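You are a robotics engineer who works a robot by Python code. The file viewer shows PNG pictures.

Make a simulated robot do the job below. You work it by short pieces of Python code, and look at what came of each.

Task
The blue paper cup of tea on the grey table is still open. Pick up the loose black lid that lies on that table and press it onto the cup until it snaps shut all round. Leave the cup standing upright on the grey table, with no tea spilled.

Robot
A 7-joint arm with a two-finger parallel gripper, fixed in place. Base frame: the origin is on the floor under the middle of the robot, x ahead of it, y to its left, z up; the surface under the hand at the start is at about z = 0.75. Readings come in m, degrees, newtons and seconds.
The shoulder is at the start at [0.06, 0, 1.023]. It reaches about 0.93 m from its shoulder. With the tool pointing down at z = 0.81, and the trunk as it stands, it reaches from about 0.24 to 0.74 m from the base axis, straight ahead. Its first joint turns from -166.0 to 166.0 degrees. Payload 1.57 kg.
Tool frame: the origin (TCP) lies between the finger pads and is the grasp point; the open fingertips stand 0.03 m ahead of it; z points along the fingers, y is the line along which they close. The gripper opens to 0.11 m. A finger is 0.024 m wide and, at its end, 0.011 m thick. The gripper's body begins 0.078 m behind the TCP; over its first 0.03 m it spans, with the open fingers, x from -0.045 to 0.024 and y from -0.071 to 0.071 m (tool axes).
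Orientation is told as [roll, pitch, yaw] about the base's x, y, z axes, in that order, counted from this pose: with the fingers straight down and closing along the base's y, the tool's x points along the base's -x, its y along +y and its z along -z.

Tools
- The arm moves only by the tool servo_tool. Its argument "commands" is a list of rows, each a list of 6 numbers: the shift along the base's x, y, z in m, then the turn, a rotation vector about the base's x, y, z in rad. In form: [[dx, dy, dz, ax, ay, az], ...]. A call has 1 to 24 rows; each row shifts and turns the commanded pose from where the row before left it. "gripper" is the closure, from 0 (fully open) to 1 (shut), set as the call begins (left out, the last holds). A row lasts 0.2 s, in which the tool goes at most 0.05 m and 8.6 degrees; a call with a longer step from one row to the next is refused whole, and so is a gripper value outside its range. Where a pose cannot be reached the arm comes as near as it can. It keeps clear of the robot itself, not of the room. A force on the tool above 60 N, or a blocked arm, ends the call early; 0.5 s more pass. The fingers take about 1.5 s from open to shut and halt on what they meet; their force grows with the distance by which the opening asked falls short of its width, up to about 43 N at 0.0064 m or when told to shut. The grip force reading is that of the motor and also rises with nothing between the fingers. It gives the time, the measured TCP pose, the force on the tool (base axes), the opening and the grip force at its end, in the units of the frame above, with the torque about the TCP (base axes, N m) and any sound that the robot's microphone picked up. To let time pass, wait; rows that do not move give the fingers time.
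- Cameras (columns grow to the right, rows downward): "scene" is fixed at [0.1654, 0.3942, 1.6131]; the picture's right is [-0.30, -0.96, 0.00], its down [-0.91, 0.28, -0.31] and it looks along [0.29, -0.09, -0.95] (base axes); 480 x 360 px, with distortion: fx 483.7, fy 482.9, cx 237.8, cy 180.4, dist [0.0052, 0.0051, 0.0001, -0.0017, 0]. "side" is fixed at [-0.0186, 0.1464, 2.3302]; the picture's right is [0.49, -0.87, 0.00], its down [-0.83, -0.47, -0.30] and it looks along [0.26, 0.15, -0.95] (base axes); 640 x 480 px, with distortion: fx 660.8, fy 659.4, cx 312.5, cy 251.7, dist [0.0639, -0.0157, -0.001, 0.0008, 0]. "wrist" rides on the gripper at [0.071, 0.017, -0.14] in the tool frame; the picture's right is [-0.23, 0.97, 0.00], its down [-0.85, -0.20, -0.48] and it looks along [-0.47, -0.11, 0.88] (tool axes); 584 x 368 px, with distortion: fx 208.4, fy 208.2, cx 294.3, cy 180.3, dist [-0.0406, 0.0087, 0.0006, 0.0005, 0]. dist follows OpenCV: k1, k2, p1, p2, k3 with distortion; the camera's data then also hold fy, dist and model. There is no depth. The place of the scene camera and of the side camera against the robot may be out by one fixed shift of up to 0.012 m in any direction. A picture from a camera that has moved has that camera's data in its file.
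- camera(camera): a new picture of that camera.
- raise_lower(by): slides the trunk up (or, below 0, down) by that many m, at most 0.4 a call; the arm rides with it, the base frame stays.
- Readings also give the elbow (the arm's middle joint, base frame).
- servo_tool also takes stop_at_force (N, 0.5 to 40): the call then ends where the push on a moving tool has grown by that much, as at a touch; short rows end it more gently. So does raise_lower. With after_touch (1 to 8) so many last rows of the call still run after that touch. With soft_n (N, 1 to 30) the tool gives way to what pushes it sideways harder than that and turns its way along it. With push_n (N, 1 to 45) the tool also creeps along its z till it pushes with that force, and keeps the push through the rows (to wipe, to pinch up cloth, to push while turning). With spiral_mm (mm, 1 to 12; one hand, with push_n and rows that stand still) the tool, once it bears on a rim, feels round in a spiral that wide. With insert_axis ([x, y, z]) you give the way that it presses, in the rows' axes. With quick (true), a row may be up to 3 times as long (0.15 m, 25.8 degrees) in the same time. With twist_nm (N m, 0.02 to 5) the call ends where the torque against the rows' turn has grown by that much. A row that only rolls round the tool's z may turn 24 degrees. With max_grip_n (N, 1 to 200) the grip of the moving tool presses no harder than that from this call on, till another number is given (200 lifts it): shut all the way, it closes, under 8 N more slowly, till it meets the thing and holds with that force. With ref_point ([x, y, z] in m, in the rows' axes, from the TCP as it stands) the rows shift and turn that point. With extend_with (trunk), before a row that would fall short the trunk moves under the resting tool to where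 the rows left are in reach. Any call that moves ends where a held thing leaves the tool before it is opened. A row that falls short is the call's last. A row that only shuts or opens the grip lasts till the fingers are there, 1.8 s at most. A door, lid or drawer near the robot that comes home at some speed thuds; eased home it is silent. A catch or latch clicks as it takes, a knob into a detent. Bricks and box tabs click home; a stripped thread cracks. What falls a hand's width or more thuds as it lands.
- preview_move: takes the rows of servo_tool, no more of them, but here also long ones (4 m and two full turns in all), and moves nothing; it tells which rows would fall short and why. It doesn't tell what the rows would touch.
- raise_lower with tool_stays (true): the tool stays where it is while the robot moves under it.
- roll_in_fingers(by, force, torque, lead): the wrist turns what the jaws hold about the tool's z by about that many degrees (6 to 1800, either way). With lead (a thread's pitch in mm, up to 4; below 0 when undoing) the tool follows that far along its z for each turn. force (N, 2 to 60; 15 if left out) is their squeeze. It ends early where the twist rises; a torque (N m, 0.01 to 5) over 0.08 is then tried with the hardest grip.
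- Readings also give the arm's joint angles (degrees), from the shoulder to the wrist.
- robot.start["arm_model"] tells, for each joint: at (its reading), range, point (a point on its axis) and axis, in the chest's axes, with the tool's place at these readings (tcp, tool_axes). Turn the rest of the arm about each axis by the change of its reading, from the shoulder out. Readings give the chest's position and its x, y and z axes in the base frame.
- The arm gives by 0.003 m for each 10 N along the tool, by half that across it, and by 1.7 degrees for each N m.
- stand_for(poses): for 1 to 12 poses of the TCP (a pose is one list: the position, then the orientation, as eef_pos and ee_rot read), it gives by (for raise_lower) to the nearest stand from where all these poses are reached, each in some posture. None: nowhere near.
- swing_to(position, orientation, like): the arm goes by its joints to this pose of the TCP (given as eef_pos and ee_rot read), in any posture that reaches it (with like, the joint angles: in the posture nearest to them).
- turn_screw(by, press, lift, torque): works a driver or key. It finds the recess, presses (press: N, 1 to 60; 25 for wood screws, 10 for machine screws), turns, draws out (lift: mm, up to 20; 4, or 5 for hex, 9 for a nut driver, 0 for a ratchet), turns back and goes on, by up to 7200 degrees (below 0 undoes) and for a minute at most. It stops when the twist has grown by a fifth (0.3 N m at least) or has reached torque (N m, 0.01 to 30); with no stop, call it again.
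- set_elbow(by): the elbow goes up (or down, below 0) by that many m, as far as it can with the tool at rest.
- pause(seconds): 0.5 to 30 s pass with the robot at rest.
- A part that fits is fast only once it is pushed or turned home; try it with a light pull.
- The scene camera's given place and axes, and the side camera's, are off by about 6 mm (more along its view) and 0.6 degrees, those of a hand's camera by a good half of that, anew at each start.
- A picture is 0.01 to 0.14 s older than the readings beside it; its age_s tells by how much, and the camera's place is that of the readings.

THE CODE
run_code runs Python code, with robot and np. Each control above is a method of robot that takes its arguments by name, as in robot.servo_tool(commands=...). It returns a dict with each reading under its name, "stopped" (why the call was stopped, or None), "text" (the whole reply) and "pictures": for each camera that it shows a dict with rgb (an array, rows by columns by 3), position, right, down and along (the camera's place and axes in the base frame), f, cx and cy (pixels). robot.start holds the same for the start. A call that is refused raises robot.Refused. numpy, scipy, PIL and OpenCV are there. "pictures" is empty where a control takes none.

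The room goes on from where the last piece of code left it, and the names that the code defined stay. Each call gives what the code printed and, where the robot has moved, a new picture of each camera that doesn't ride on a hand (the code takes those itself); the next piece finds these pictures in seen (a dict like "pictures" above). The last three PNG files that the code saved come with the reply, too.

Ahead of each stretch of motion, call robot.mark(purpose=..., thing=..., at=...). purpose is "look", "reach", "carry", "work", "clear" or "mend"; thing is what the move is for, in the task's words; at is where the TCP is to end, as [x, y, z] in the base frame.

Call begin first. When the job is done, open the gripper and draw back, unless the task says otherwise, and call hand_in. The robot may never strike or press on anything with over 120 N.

Request:
begin()

```text
The code runs in /workdir/runs/start0.
t: 0.0
eef_pos: [0.4281, 0.22, 1.0647]
ee_rot: [-0.1, 0.0, 0.1]
force: [0.4, 0.5, -0.7]
torque: [-0.01, 0.03, -0.03]
finger_gap: 0.11
grasp_force: 0.1
joint angles: [-30.8, -16.2, 41.8, 68.8, 0.4, 85.6, 30.4]
elbow: [0.1092, 0.0271, 1.298]
trunk travel left (down, up): [-0.43, 0.16]
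chest position: [0.0007, 0.0004, 1.023]
chest axes: [[1.0, 0.0004, 0.0], [-0.0004, 1.0, -0.0001], [0.0, 0.0001, 1.0]]
at 0 s; pictures: scene, side
```

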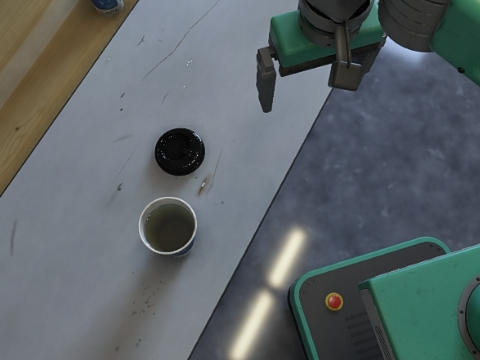

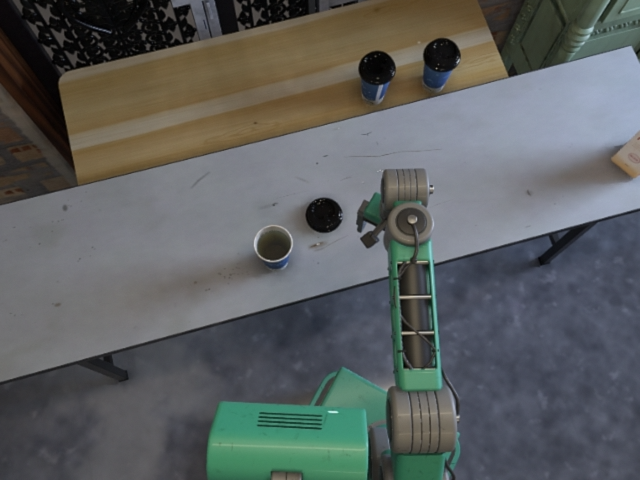

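```python
import cv2, json
from PIL import Image
print({k:(v if k not in('pictures',) else None) for k,v in robot.start.items()})
P={}
for c in ['scene','side','wrist']:
    r=robot.camera(camera=c)
    P[c]=r['pictures'][c]
    print(c,{k:v for k,v in P[c].items() if k!='rgb'})
def crop(p,x0,y0,x1,y1,s,name,gamma=1.0):
    im=p['rgb'][y0:y1,x0:x1]
    im=(255*(im/255.)**gamma).astype(np.uint8)
    im=cv2.resize(im,None,fx=s,fy=s,interpolation=cv2.INTER_CUBIC)
    Image.fromarray(im).save(name)
crop(P['scene'],120,110,240,270,6,'a.png',0.7)
crop(P['side'],240,180,360,280,8,'b.png',0.7)
crop(P['wrist'],0,0,584,368,2,'c.png')
```

```text
{'stopped': None, 'text': 't: 0.0\neef_pos: [0.4281, 0.22, 1.0647]\nee_rot: [-0.1, 0.0, 0.1]\nforce: [0.4, 0.5, -0.7]\ntorque: [-0.01, 0.03, -0.03]\nfinger_gap: 0.11\ngrasp_force: 0.1\njoint angles: [-30.8, -16.2, 41.8, 68.8, 0.4, 85.6, 30.4]\nelbow: [0.1092, 0.0271, 1.298]\ntrunk travel left (down, up): [-0.43, 0.16]\nchest position: [0.0007, 0.0004, 1.023]\nchest axes: [[1.0, 0.0004, 0.0], [-0.0004, 1.0, -0.0001], [0.0, 0.0001, 1.0]]', 't': 0.0, 'eef_pos': [0.4281, 0.22, 1.0647], 'ee_rot': [-0.1, 0.0, 0.1], 'force': [0.4, 0.5, -0.7], 'torque': [-0.01, 0.03, -0.03], 'finger_gap': 0.11, 'grasp_force': 0.1, 'joint angles': [-30.8, -16.2, 41.8, 68.8, 0.4, 85.6, 30.4], 'elbow': [0.1092, 0.0271, 1.298], 'trunk travel left (down, up)': [-0.43, 0.16], 'chest position': [0.0007, 0.0004, 1.023], 'chest axes': [[1.0, 0.0004, 0.0], [-0.0004, 1.0, -0.0001], [0.0, 0.0001, 1.0]], 'pictures': None, 'arm_model': {'at': [-30.84, -16.21, 41.8, 68.78, 0.36, 85.62, 30.44], 'range': [[-164.0, 164.0], [-84.0, 118.0], [-26.0, 95.0], [2.0, 147.0], [-84.0, 84.0], [-115.0, 115.0], [-172.0, 172.0]], 'point': [[0.06, -0.0001, -0.164], [0.06, -0.0001, 0.0001], [0.0225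, -0.0225, 0.1503], [0.1093, 0.0293, 0.2753], [0.3625, 0.1804, 0.29], [0.4289, 0.2195, 0.2841], [0.4289, 0.2195, 0.2141]], 'axis': [[0.0, 0.0001, -1.0], [-0.5126, 0.8586, 0.0001], [-0.5126, 0.8586, 0.0001], [-0.5126, 0.8586, 0.0001], [-0.0655, -0.039, -0.9971], [-0.5071, 0.8619, -0.0004], [0.0003, -0.0003, -1.0]], 'slides': [False, False, False, False, False, False, False], 'tcp': [0.4289, 0.2194, 0.0411], 'tool_axes': [[-1.0, -0.0005, -0.0003], [-0.0005, 1.0, -0.0003], [0.0003, -0.0003, -1.0]]}}
scene {'position': array([0.1654, 0.3942, 1.6131]), 'right': array([-0.2957, -0.9553,  0.    ]), 'down': array([-0.9092,  0.2815, -0.3066]), 'along': array([ 0.2929, -0.0907, -0.9518]), 'f': 483.7, 'cx': 237.8, 'cy': 180.4, 'fy': 482.9, 'dist': array([ 0.0052,  0.0051,  0.0001, -0.0017,  0.    ]), 'model': 'radial', 'age_s': 0.048}
side {'position': array([-0.0186,  0.1464,  2.3302]), 'right': array([ 0.4903, -0.8715,  0.    ]), 'down': array([-0.831 , -0.4675, -0.3015]), 'along': array([ 0.2627,  0.1478, -0.9535]), 'f': 660.8, 'cx': 312.5, 'cy': 251.7, 'fy': 659.4, 'dist': array([ 0.0639, -0.0157, -0.001 ,  0.0008,  0.    ]), 'model': 'radial', 'age_s': 0.043}
wrist {'position': array([0.3567, 0.2364, 1.2046]), 'right': array([2.243e-01, 9.746e-01, 4.000e-04]), 'down': array([ 0.8554, -0.1971,  0.479 ]), 'along': array([ 0.4669, -0.1071, -0.8778]), 'f': 208.4, 'cx': 294.3, 'cy': 180.3, 'fy': 208.2, 'dist': array([-0.0406,  0.0087,  0.0006,  0.0005,  0.    ]), 'model': 'radial', 'age_s': 0.027}
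at 0 s; pictures: a.png, b.png, c.png
```

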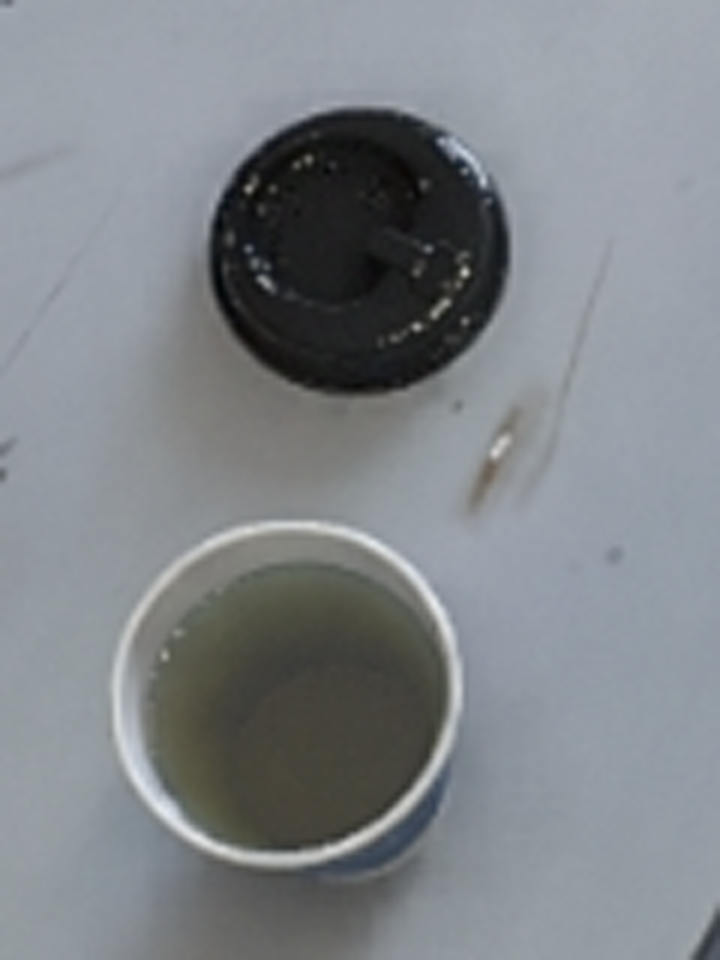

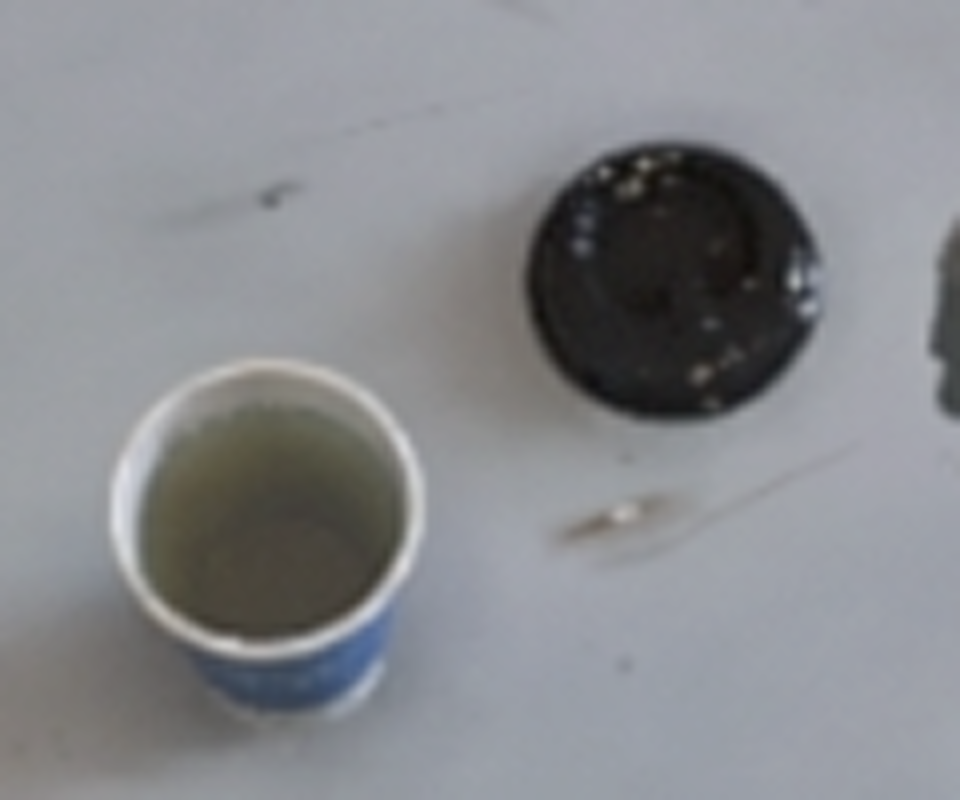

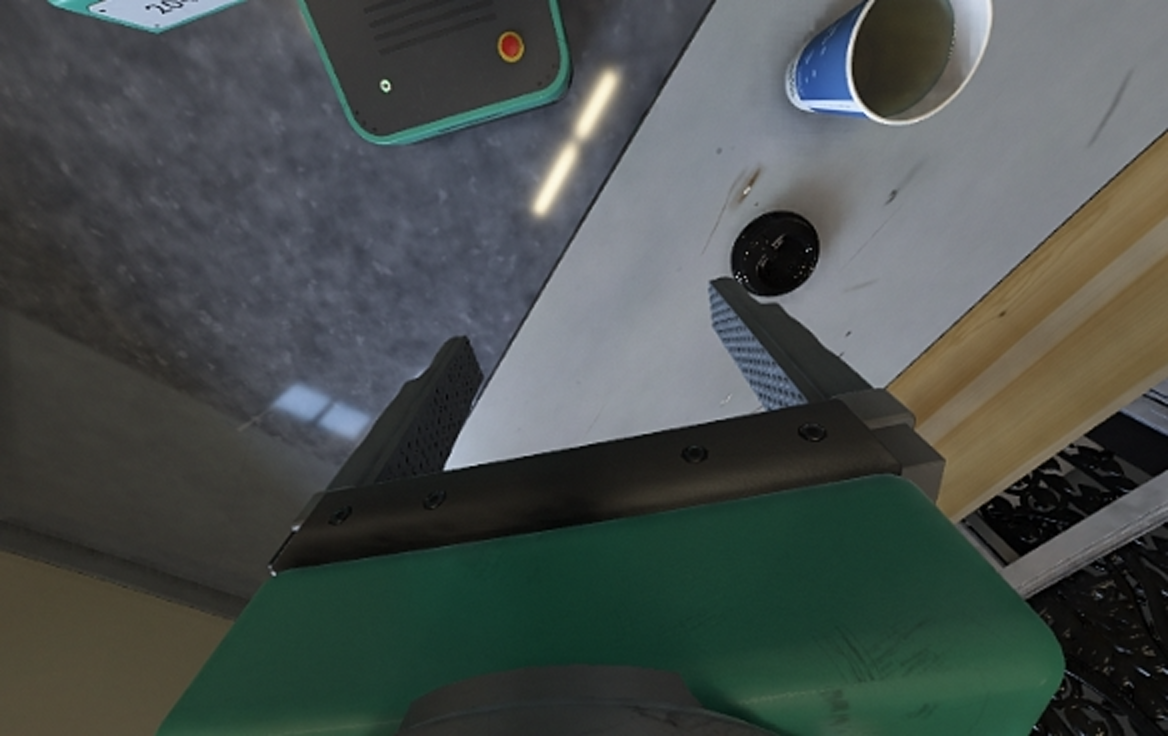

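```python
from scipy.optimize import least_squares
from scipy.spatial.transform import Rotation as Rot
from scipy.ndimage import map_coordinates
def KM(p): return np.array([[p['f'],0,p['cx']],[0,p['fy'],p['cy']],[0,0,1.]])
def RM(p):
    R=np.array([p['right'],p['down'],p['along']]); u,s,vt=np.linalg.svd(R); return u@vt
def proj(p,X):
    X=np.atleast_2d(X).astype(float)
    Xc=(X-p['position'])@RM(p).T
    return cv2.projectPoints(Xc,np.zeros(3),np.zeros(3),KM(p),np.array(p['dist'],float))[0][:,0]
def ray(p,uv):
    uv=np.atleast_2d(uv).astype(float)
    n=cv2.undistortPointsIter(uv[:,None],KM(p),np.array(p['dist'],float),None,None,(3,50,1e-9))[:,0]
    d=np.c_[n,np.ones(len(n))]@RM(p)
    return d/np.linalg.norm(d,axis=1,keepdims=True)
def onz(p,uv,z):
    d=ray(p,uv); t=(z-p['position'][2])/d[:,2]
    return p['position']+d*t[:,None]
def tri(obs):
    A=np.zeros((3,3));b=np.zeros(3)
    for p,uv in obs:
        d=ray(p,uv)[0];M=np.eye(3)-np.outer(d,d);A+=M;b+=M@p['position']
    X=np.linalg.solve(A,b)
    return X,[np.round(proj(p,X)[0]-uv,1) for p,uv in obs]
sc=lambda x,y:np.array([120+(x+.5)/6-.5,110+(y+.5)/6-.5])
sd=lambda x,y:np.array([240+(x+.5)/8-.5,180+(y+.5)/8-.5])
wr=lambda x,y:np.array([(x+.5)/2-.5,(y+.5)/2-.5])
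print('white spot',tri([(P['scene'],sc(501,447)),(P['side'],sd(625,513)),(P['wrist'],wr(748,190))]))
print('dot',tri([(P['scene'],sc(614,555)),(P['side'],sd(625,664)),(P['wrist'],wr(719,150))]))
print('lid',tri([(P['scene'],sc(360,250)),(P['side'],sd(675,281)),(P['wrist'],wr(775,253))]))
print('cup',tri([(P['scene'],sc(287,694)),(P['side'],sd(267,509)),(P['wrist'],wr(915,42))]))
def circ(X):
    A=np.c_[2*X[:,0],2*X[:,1],np.ones(len(X))];s=np.linalg.lstsq(A,(X[:,:2]**2).sum(1),rcond=None)[0]
    r=np.sqrt(s[2]+s[0]**2+s[1]**2); return s[0],s[1],r,np.std(np.hypot(X[:,0]-s[0],X[:,1]-s[1]))
for z in [.84,.86,.88,.90]:
    print(z,np.round(circ(onz(P['scene'],[sc(112,700),sc(462,690),sc(290,520),sc(280,869)],z)),4),np.round(circ(onz(P['side'],[sd(110,510),sd(425,505),sd(270,358),sd(260,660)],z)),4),
      np.round(circ(onz(P['wrist'],[wr(846,65),wr(895,125),wr(993,10),wr(868,0),wr(965,85)],z)),4))
for z in [.75,.76,.77]:
    print(z,np.round(circ(onz(P['scene'],[sc(209,250),sc(511,250),sc(360,107),sc(355,394)],z)),4),np.round(circ(onz(P['side'],[sd(527,285),sd(823,280),sd(675,141),sd(675,421)],z)),4),
      np.round(circ(onz(P['wrist'],[wr(731,258),wr(819,248),wr(780,210),wr(770,296)],z)),4))
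crop(P['side'],345,25,475,115,8,'b.png',0.7)
crop(P['wrist'],340,0,520,160,6,'c.png',0.7)
```

```text
white spot (array([0.43514833, 0.37999329, 0.77442014]), [array([-1.7,  0.7]), array([2.4, 1.1]), array([ 1.8, -0.6])])
dot (array([0.39365459, 0.35662495, 0.77070173]), [array([-1.7,  0.6]), array([2.5, 1. ]), array([ 1.9, -0.9])])
lid (array([0.50690489, 0.40379145, 0.77664001]), [array([-1.3,  1.4]), array([1.9, 1.7]), array([1.9, 1.4])])
cup (array([0.35075585, 0.45293879, 0.88631833]), [array([-2.1,  1.4]), array([2.1, 2. ]), array([2.9, 1.5])])
0.84 [0.3645 0.4525 0.0479 0.0005] [3.649e-01 4.698e-01 4.700e-02 3.000e-04] [3.497e-01 4.822e-01 5.100e-02 1.000e-04]
0.86 [0.3594 0.451  0.0467 0.0005] [3.598e-01 4.654e-01 4.640e-02 3.000e-04] [3.501e-01 4.687e-01 4.820e-02 1.000e-04]
0.88 [0.3542 0.4495 0.0455 0.0005] [3.546e-01 4.611e-01 4.580e-02 3.000e-04] [0.3505 0.4552 0.0454 0.    ]
0.9 [0.3491 0.448  0.0442 0.0005] [3.495e-01 4.568e-01 4.510e-02 3.000e-04] [0.3509 0.4417 0.0426 0.    ]
0.75 [5.205e-01 4.007e-01 4.860e-02 5.000e-04] [5.180e-01 4.148e-01 4.750e-02 3.000e-04] [5.145e-01 4.099e-01 4.800e-02 2.000e-04]
0.76 [5.164e-01 4.006e-01 4.800e-02 5.000e-04] [5.146e-01 4.131e-01 4.720e-02 3.000e-04] [5.110e-01 4.061e-01 4.690e-02 2.000e-04]
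0.77 [5.123e-01 4.005e-01 4.740e-02 5.000e-04] [5.112e-01 4.114e-01 4.690e-02 3.000e-04] [5.076e-01 4.023e-01 4.590e-02 2.000e-04]
at 0 s; pictures: b.png, c.png
```

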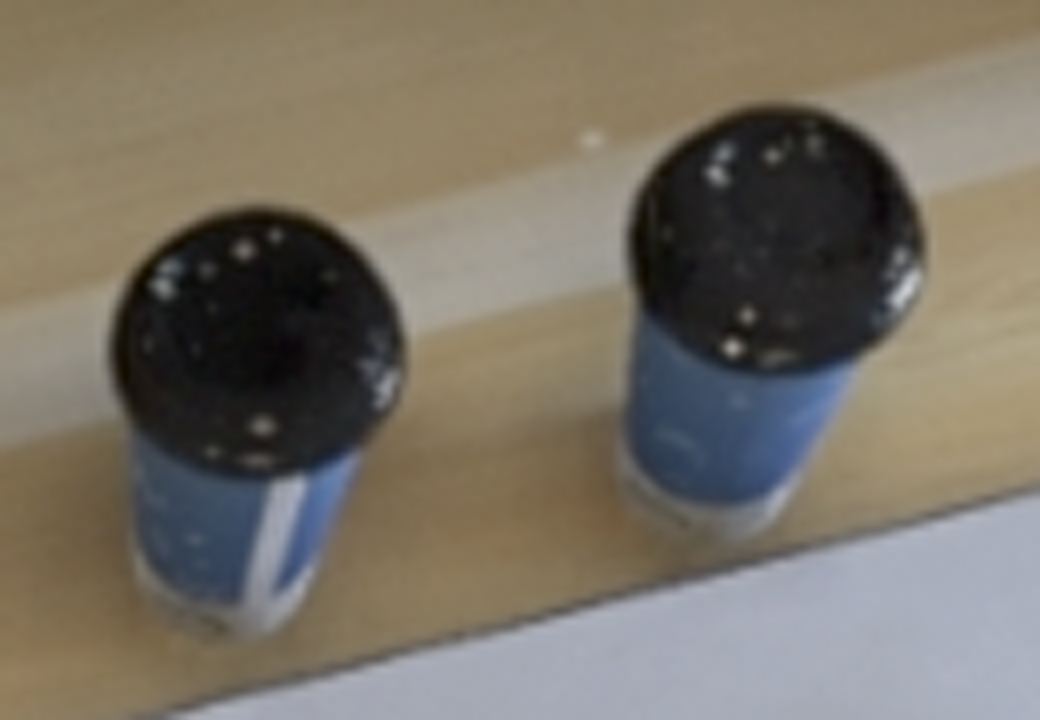

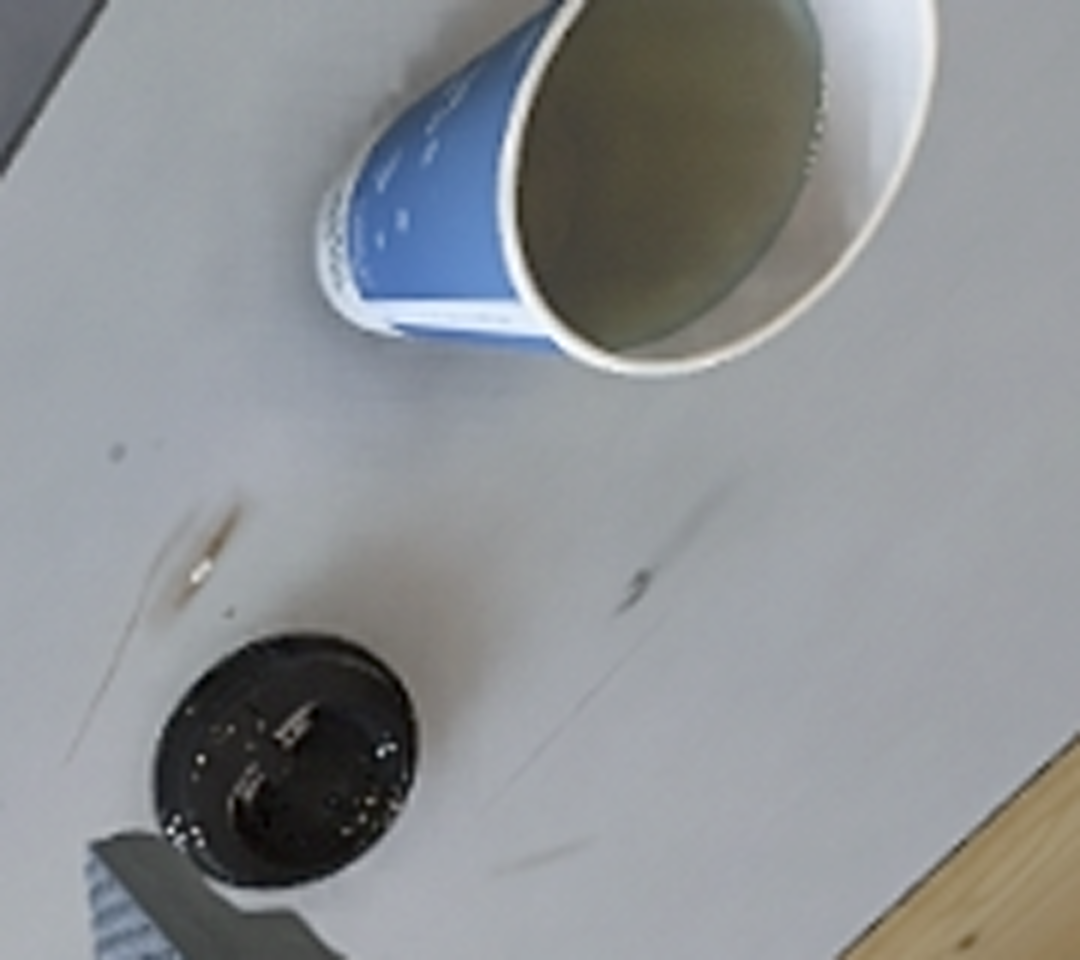

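```python
last=robot.start
LOG=[]
def Rb(e): return Rot.from_euler('xyz',e,degrees=True)
R0=np.diag([-1.,1,-1])
def Rtool(e): return Rb(e).as_matrix()@R0
def show(r):
    print(r['text']); 
    if r.get('stopped'): print('STOPPED',r['stopped'])
def rows_to(pos,rot,n,frm=None,via=None):
    frm=frm or last
    p0=np.array(frm['eef_pos']);p1=np.array(pos,float)
    rv=(Rb(rot)*Rb(frm['ee_rot']).inv()).as_rotvec() if rot is not None else np.zeros(3)
    t=np.linspace(0,1,n+1); s=0.35*t+0.65*(3*t**2-2*t**3)
    if via is None: pts=p0+(p1-p0)*s[:,None]
    else:
        v=np.array(via,float);S=s[:,None];pts=(1-S)**2*p0+2*S*(1-S)*v+S**2*p1
    return np.c_[np.diff(pts,axis=0),np.diff(s)[:,None]*rv].tolist()
def servo(rows,**k):
    global last
    last=robot.servo_tool(commands=rows,**k); LOG.append(last); show(last); return last
W=[]
def wpic():
    r=robot.camera(camera='wrist');p=dict(r['pictures']['wrist']);p['eef_pos']=np.array(last['eef_pos']);p['ee_rot']=np.array(last['ee_rot']);W.append(p);return p
p=dict(P['wrist']);p['eef_pos']=np.array(last['eef_pos']);p['ee_rot']=np.array(last['ee_rot']);W.append(p)
print(robot.stand_for(poses=[[0.512,0.405,0.78,0,0,58],[0.352,0.453,0.9,0,0,58],[0.352,0.453,1.0,0,0,58]])['text'])
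rows=rows_to([0.488,0.36,0.965],[0,0,50],9)
print(robot.preview_move(commands=rows+[[0.024,0.045,-0.11,0,0,0.14],[0,0,-0.075,0,0,0]])['text'])
```

```text
by: 0.1
every row is in reach
at 0 s; pictures: scene, side
```

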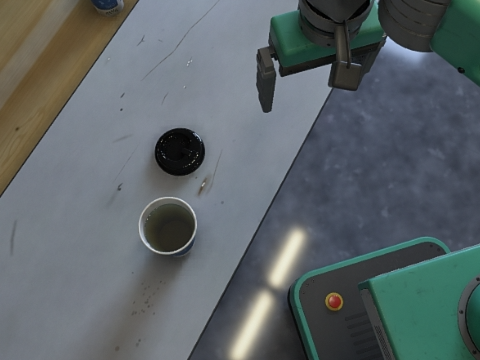

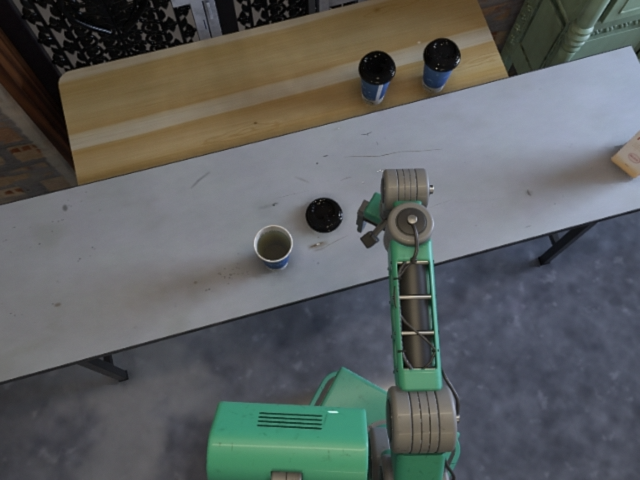

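```python
for ps in [[0.512,0.405,0.78,0,0,58],[0.352,0.453,0.9,0,0,58],[0.352,0.453,0.95,0,0,58],[0.352,0.453,1.0,0,0,58]]:
    print(ps,robot.stand_for(poses=[ps])['text'])
print(robot.preview_move(commands=rows+[[0.024,0.045,-0.11,0,0,0.14],[0,0,-0.08,0,0,0],[0,0,0.16,0,0,0],[-0.16,0.048,0.02,0,0,0],[0,0,-0.06,0,0,0],[0,0,0.12,0,0,0]])['text'])
```

```text
[0.512, 0.405, 0.78, 0, 0, 58] by: 0.0
[0.352, 0.453, 0.9, 0, 0, 58] by: 0.0
[0.352, 0.453, 0.95, 0, 0, 58] by: 0.1
[0.352, 0.453, 1.0, 0, 0, 58] by: 0.1
every row is in reach
at 0 s; pictures: scene, side
```

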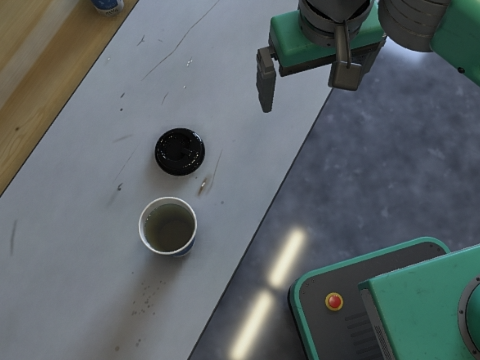

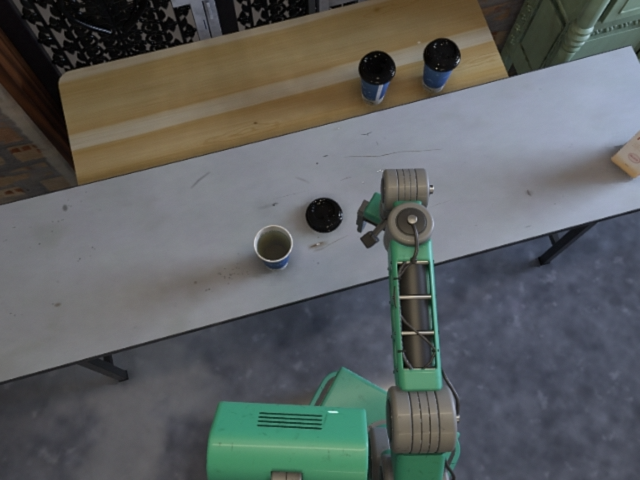

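```python
robot.mark(purpose='reach',thing='black lid',at=[0.512,0.405,0.785])
servo(rows_to([0.492,0.368,0.955],[0,0,54],9))
p=wpic(); crop(p,0,0,584,368,2,'c.png')
print({k:v for k,v in p.items() if k!='rgb'})
```

```text
t: 2.4
eef_pos: [0.4931, 0.3699, 0.9556]
ee_rot: [-0.2, 0.1, 53.9]
force: [0.3, 0.7, 0.4]
torque: [0.01, 0.01, -0.01]
finger_gap: 0.11
grasp_force: 0.0
joint angles: [-40.7, 18.3, 36.6, 45.9, 1.0, 79.3, -14.2]
elbow: [0.2108, 0.1275, 1.2288]
joints allow a turn about the tool's z of: [180.0, -160.0]
trunk travel left (down, up): [-0.43, 0.16]
chest position: [0.0007, 0.0003, 1.023]
chest axes: [[1.0, 0.0, 0.0], [0.0, 1.0, 0.0001], [0.0, -0.0001, 1.0]]
{'position': array([0.4371, 0.3229, 1.095 ]), 'right': array([-0.6533,  0.7571, -0.0029]), 'down': array([0.6638, 0.5746, 0.4788]), 'along': array([ 0.3642,  0.3109, -0.8779]), 'f': 208.4, 'cx': 294.3, 'cy': 180.3, 'fy': 208.2, 'dist': array([-0.0406,  0.0087,  0.0006,  0.0005,  0.    ]), 'model': 'radial', 'age_s': 0.037, 'eef_pos': array([0.4931, 0.3699, 0.9556]), 'ee_rot': array([-0.2,  0.1, 53.9])}
at 2 s; pictures: scene, side, c.png
```

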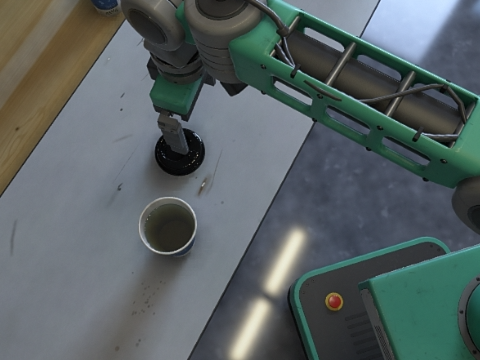

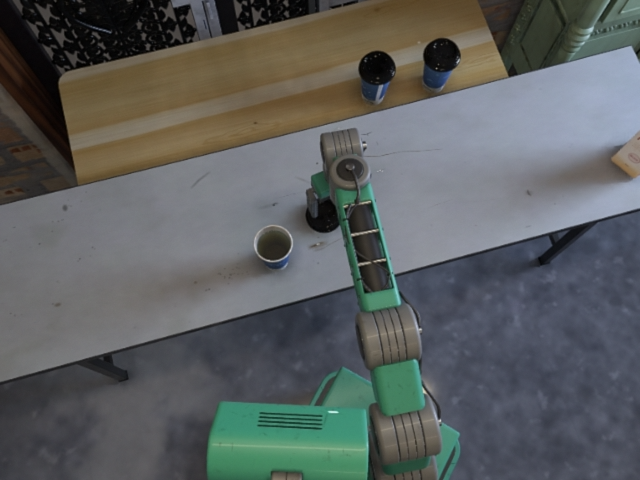

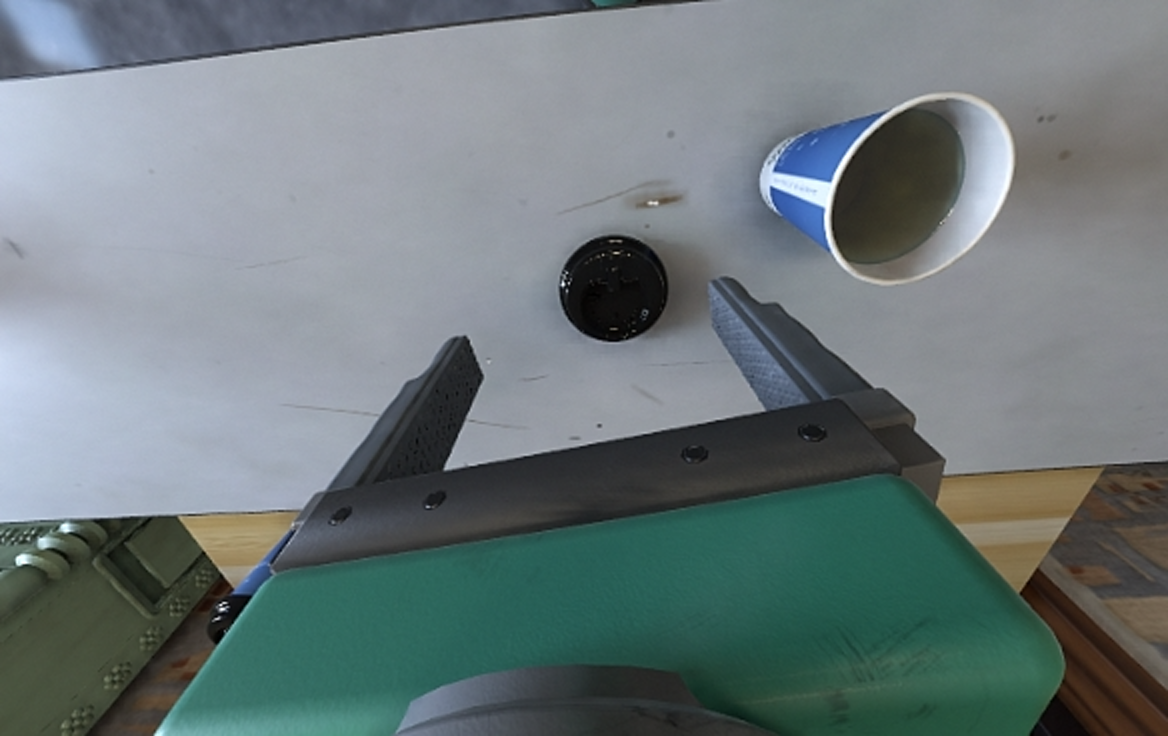

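```python
print('white spot',tri([(W[0],wr(748,190)),(W[1],wr(653,203))]))
print('dot',tri([(W[0],wr(719,150)),(W[1],wr(671,134))]))
print('dot2',tri([(W[0],wr(848,333)),(W[1],wr(599,425))]))
print('lid',tri([(W[0],wr(775,253)),(W[1],wr(614,288))]))
for z in [.87,.88,.885,.89]:
    print(z,np.round(circ(onz(W[0],[wr(846,65),wr(895,125),wr(993,10),wr(868,0),wr(965,85)],z)),4),np.round(circ(onz(W[1],[wr(825,220),wr(885,285),wr(1014,160),wr(950,92),wr(870,128)],z)),4))
for z in [.75,.76,.77]:
    print(z,np.round(circ(onz(W[0],[wr(731,258),wr(819,248),wr(780,210),wr(770,296)],z)),4),np.round(circ(onz(W[1],[wr(559,288),wr(668,288),wr(614,235),wr(614,342)],z)),4))
# finger tip overlay
def toolpts(p,X): return p['eef_pos']+np.atleast_2d(X)@Rtool(p['ee_rot']).T
def overlay(p,box,s,curves,name,gamma=0.7):
    x0,y0,x1,y1=box
    im=(255*(p['rgb'][y0:y1,x0:x1]/255.)**gamma).astype(np.uint8)
    im=cv2.resize(im,None,fx=s,fy=s,interpolation=cv2.INTER_CUBIC)
    cols=[(255,0,0),(0,255,0),(255,255,0),(0,255,255),(255,0,255)]
    for i,uv in enumerate(curves):
        for u,v in uv: cv2.circle(im,(int(round((u-x0+.5)*s-.5)),int(round((v-y0+.5)*s-.5))),1,cols[i%5],-1)
    Image.fromarray(im).save(name)
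F=[]
for sy in(-1,1):
    for x in(-.012,.012):
        F+= [[x,sy*.055,z] for z in np.linspace(-.03,.03,25)]
    F+=[[x,sy*.055,.03] for x in np.linspace(-.012,.012,12)]+[[.012,sy*y,.03] for y in np.linspace(.055,.066,6)]
overlay(W[1],(190,100,420,240),5,[proj(W[1],toolpts(W[1],F))],'c.png')
```

```text
white spot (array([0.44170484, 0.39177967, 0.73369835]), [array([ 0.9, -0.8]), array([-1.4, -0.1])])
dot (array([0.39637225, 0.3663999 , 0.73006967]), [array([ 1.1, -1.1]), array([-1.9, -0.2])])
dot2 (array([0.66626617, 0.53234207, 0.68883272]), [array([ 0.5, -0.6]), array([-0.8,  0.2])])
lid (array([0.51596016, 0.41682307, 0.73604137]), [array([ 0.5, -0.6]), array([-0.9,  0. ])])
0.87 [3.503e-01 4.619e-01 4.680e-02 1.000e-04] [3.466e-01 4.679e-01 4.700e-02 1.000e-04]
0.88 [0.3505 0.4552 0.0454 0.    ] [3.507e-01 4.614e-01 4.490e-02 1.000e-04]
0.885 [0.3506 0.4518 0.0447 0.    ] [3.527e-01 4.582e-01 4.380e-02 1.000e-04]
0.89 [0.3507 0.4485 0.044  0.    ] [3.547e-01 4.550e-01 4.280e-02 1.000e-04]
0.75 [5.145e-01 4.099e-01 4.800e-02 2.000e-04] [0.5147 0.4163 0.0477 0.0006]
0.76 [5.110e-01 4.061e-01 4.690e-02 2.000e-04] [0.5125 0.4136 0.0464 0.0006]
0.77 [5.076e-01 4.023e-01 4.590e-02 2.000e-04] [0.5102 0.4109 0.045  0.0006]
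at 2 s; pictures: c.png
```

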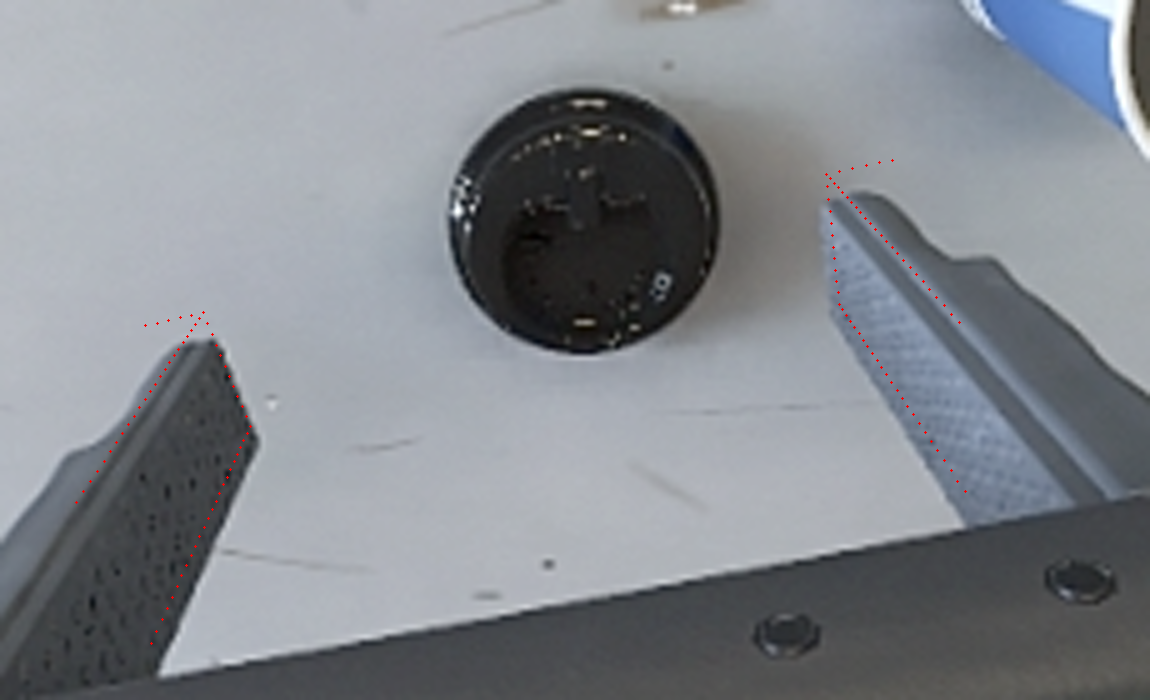

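```python
robot.mark(purpose='reach',thing='black lid',at=[0.512,0.411,0.783])
S1={k:dict(v) for k,v in seen.items()}
servo(rows_to([0.512,0.411,0.845],[0,0,58],6,via=[0.509,0.404,0.915]))
p=wpic(); crop(p,0,0,584,368,2,'c.png')
crop(p,190,70,420,240,5,'b.png',0.6)
```

```text
t: 4.1
eef_pos: [0.5108, 0.4088, 0.843]
ee_rot: [0.1, 0.1, 58.2]
force: [0.3, -0.1, -0.4]
torque: [0.01, -0.02, -0.01]
finger_gap: 0.11
grasp_force: 0.0
joint angles: [-42.1, 34.1, 35.6, 39.3, -0.2, 71.1, -15.8]
elbow: [0.2422, 0.1656, 1.1709]
joints allow a turn about the tool's z of: [180.0, -150.0]
trunk travel left (down, up): [-0.43, 0.16]
chest position: [0.0007, 0.0004, 1.023]
chest axes: [[1.0, 0.0, 0.0], [0.0, 1.0, -0.0001], [0.0, 0.0001, 1.0]]
at 4 s; pictures: scene, side, c.png, b.png
```

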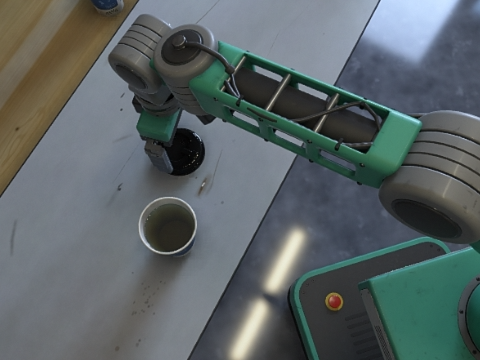

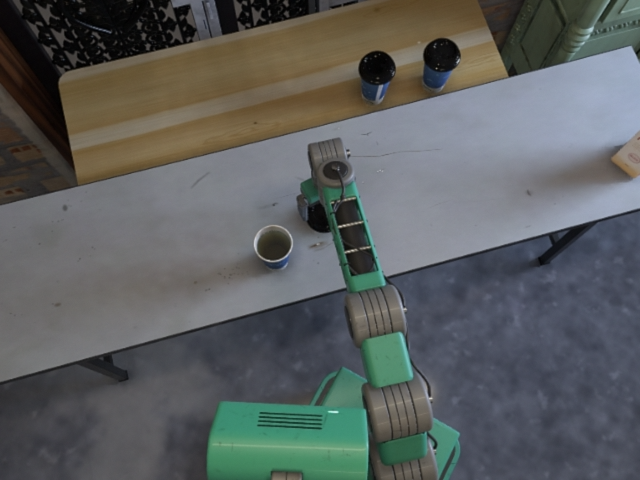

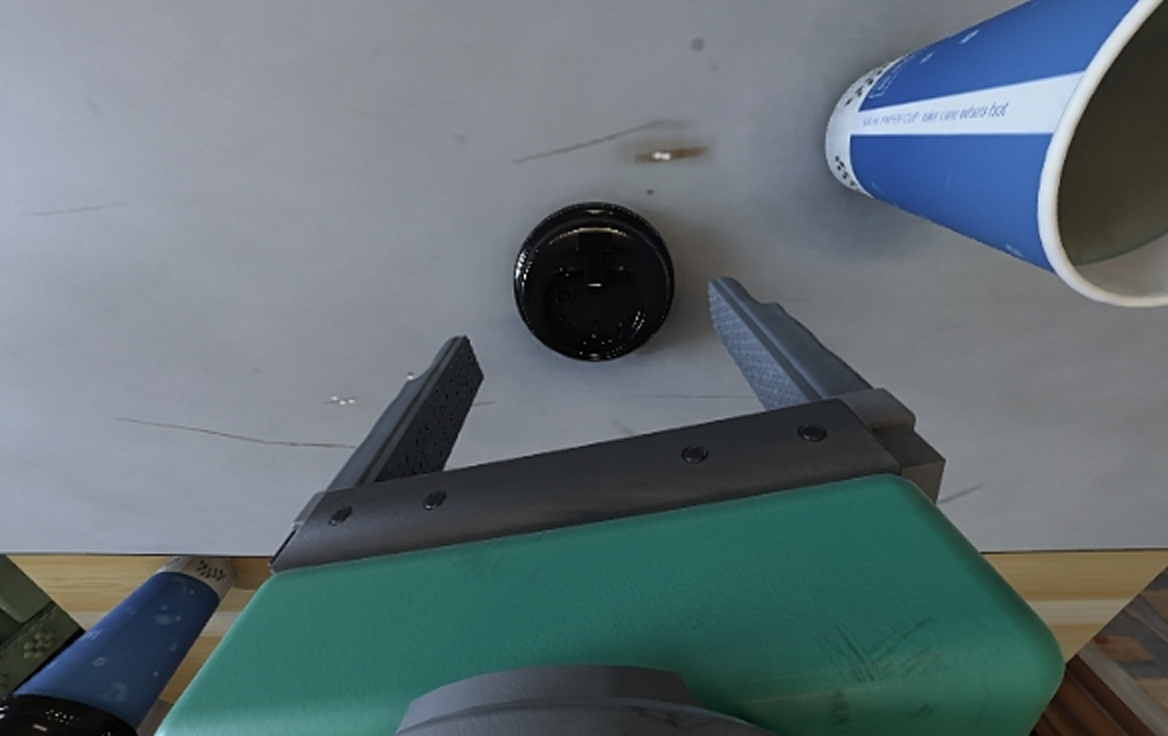

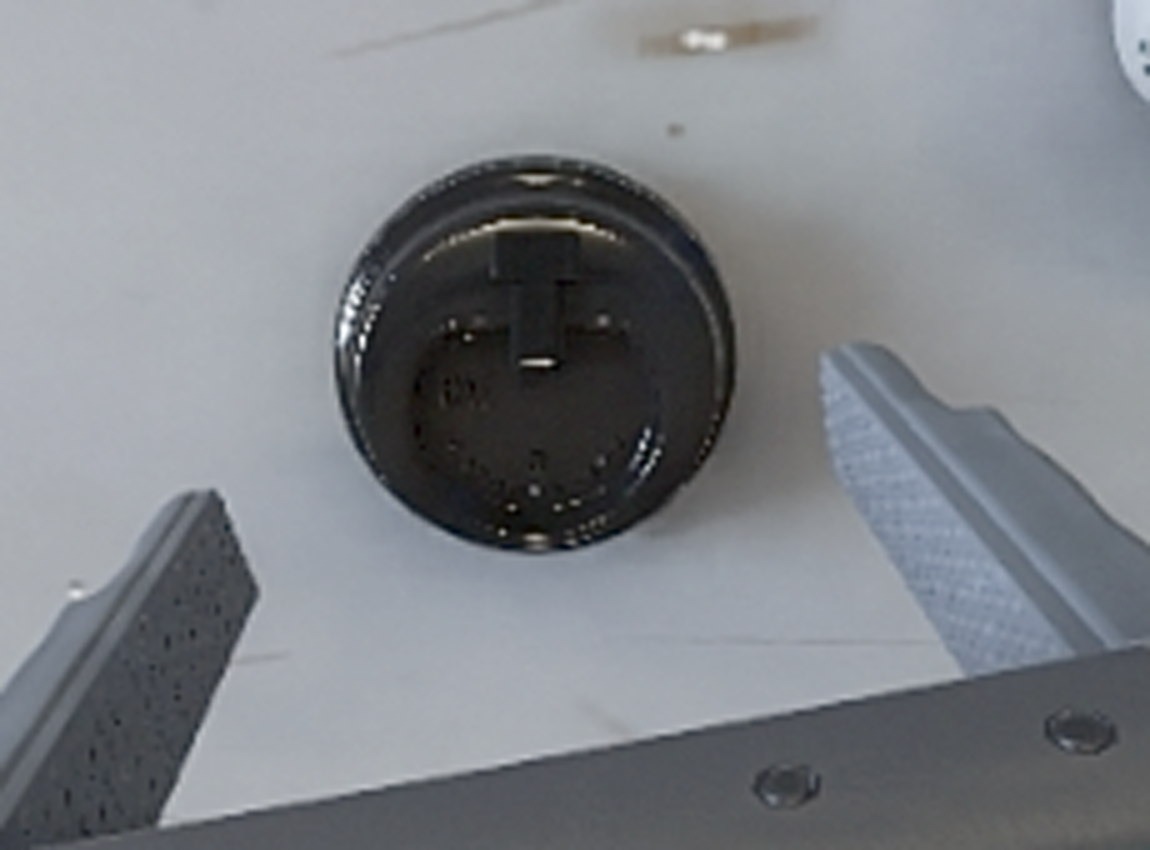

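```python
def gray(p): return p['rgb'].astype(float).mean(2)
def blob(p,uv,r=3,sign=-1):
    g=gray(p);u,v=uv
    for _ in range(4):
        xs=np.arange(-r,r+.01,.25);X,Y=np.meshgrid(xs,xs)
        I=map_coordinates(g,[v+Y,u+X],order=3)
        rr=np.hypot(X,Y);bg=np.median(I[(rr>r*.8)&(rr<=r)])
        w=np.clip(sign*(I-bg),0,None)*(rr<=r); w=np.clip(w-.3*w.max(),0,None)
        u+=(w*X).sum()/w.sum();v+=(w*Y).sum()/w.sum()
    return np.array([u,v])
V={'sc':P['scene'],'sd':P['side'],0:W[0],1:W[1],2:W[2]}
w0c=lambda x,y:np.array([340+(x+.5)/6-.5,(y+.5)/6-.5])
feat={'dot':{'sc':sc(614,555),'sd':sd(625,664),0:w0c(117,452),1:wr(671,134),2:wr(698,44)},
 'sm':{'sc':sc(458,406),'sd':sd(627,457),0:w0c(229,612),1:wr(647,226),2:wr(650,191)},
 'white':{'sc':sc(501,447),'sd':sd(625,513),0:w0c(202,571),1:wr(653,203),2:wr(661,156)},
 'dot2':{0:wr(848,333),1:wr(599,425),'sc':np.array([121,109.]),'sd':np.array([317,163.])},
 'dot3':{1:wr(1064,155),'sc':np.array([130,315.])}}
del feat['dot3']
for n,f in feat.items():
    for k in f:
        o=f[k];f[k]=blob(V[k],o,r=(6 if (k==2 and n!='sm') else 3.5 if k in(1,2) else 2.5),sign=1 if n=='white' else -1);print(n,k,np.round(f[k]-o,2))
def circle3(c,z,r,n=72):
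    a=np.linspace(0,2*np.pi,n,endpoint=False);return np.c_[c[0]+r*np.cos(a),c[1]+r*np.sin(a),np.full(n,z)]
def edges(p,uv,sign,w=3,minc=12,g=None):
    # along outward normal; sign=+1: gets brighter outward
    g=gray(p) if g is None else g;t=np.roll(uv,-1,0)-np.roll(uv,1,0);n=np.c_[t[:,1],-t[:,0]];n/=np.linalg.norm(n,axis=1,keepdims=True)
    if ((uv-uv.mean(0))*n).sum()<0:n=-n
    s=np.arange(-w,w+.01,.1);out=[]
    for q,m in zip(uv,n):
        L=q+s[:,None]*m
        if L.min()<1 or L[:,0].max()>g.shape[1]-2 or L[:,1].max()>g.shape[0]-2: continue
        I=map_coordinates(g,[L[:,1],L[:,0]],order=1);d=sign*np.gradient(I,.1)
        d=np.convolve(d,np.hanning(15)/np.hanning(15).sum(),'same');i=d.argmax()
        if d[i]>minc and 4<i<len(s)-5: out.append(L[i])
    return np.array(out)
init_c={'sc':((.3542,.4495),.88,.0455),'sd':((.3546,.4611),.88,.0458),0:((.3505,.4552),.88,.0454),1:((.3507,.4614),.88,.0449)}
c=circ(onz(W[2],[wr(1038,215),wr(1055,272),wr(1140,306),wr(1085,70),wr(1138,0)],.88));print(c);init_c[2]=(c[:2],.88,c[2])
init_l={'sc':((.5164,.4006),.76,.048),'sd':((.5146,.4131),.76,.0472),0:((.511,.4061),.76,.0469),1:((.5125,.4136),.76,.0464)}
c=circ(onz(W[2],[wr(514,280),wr(675,280),wr(595,202),wr(595,361)],.76));print(c);init_l[2]=(c[:2],.76,c[2])
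EC={k:edges(V[k],proj(V[k],circle3(*init_c[k])),-1,w=2.2 if k!=2 else 3,minc=8) for k in V}
EL={k:edges(V[k],proj(V[k],circle3(*init_l[k])),1,minc=30) for k in V}
print({k:(len(EC[k]),len(EL[k])) for k in V})
overlay(W[1],(370,35,520,150),7,[EC[1]],'a.png')
overlay(W[2],(400,0,584,160),6,[EC[2]],'b.png')
overlay(W[2],(215,90,385,200),7,[EL[2]],'c.png')
```

```text
dot sc [0.02 0.02]
dot sd [-0.07  0.19]
dot 0 [0.06 0.08]
dot 1 [-0.33 -0.01]
dot 2 [-0.21  0.03]
sm sc [-0.41 -0.37]
sm sd [-0.67 -2.1 ]
sm 0 [0.07 0.19]
sm 1 [-0.13 -0.02]
sm 2 [-0.21  0.39]
white sc [-0.37  0.01]
white sd [-0.43 -0.45]
white 0 [-0.37  0.15]
white 1 [-0.01 -0.16]
white 2 [ 0.4  -0.23]
dot2 0 [0.02 0.09]
dot2 1 [-0.    0.13]
dot2 sc [-0.08  0.26]
dot2 sd [-0.36 -0.07]
(np.float64(0.34867417591082067), np.float64(0.45878561867416134), np.float64(0.04537658703661597), np.float64(6.308476848732817e-05))
(np.float64(0.510225892746444), np.float64(0.41292694464850715), np.float64(0.04541161223173382), np.float64(0.000580166852850904))
{'sc': (72, 72), 'sd': (72, 70), 0: (46, 68), 1: (71, 69), 2: (25, 61)}
at 4 s; pictures: a.png, b.png, c.png
```

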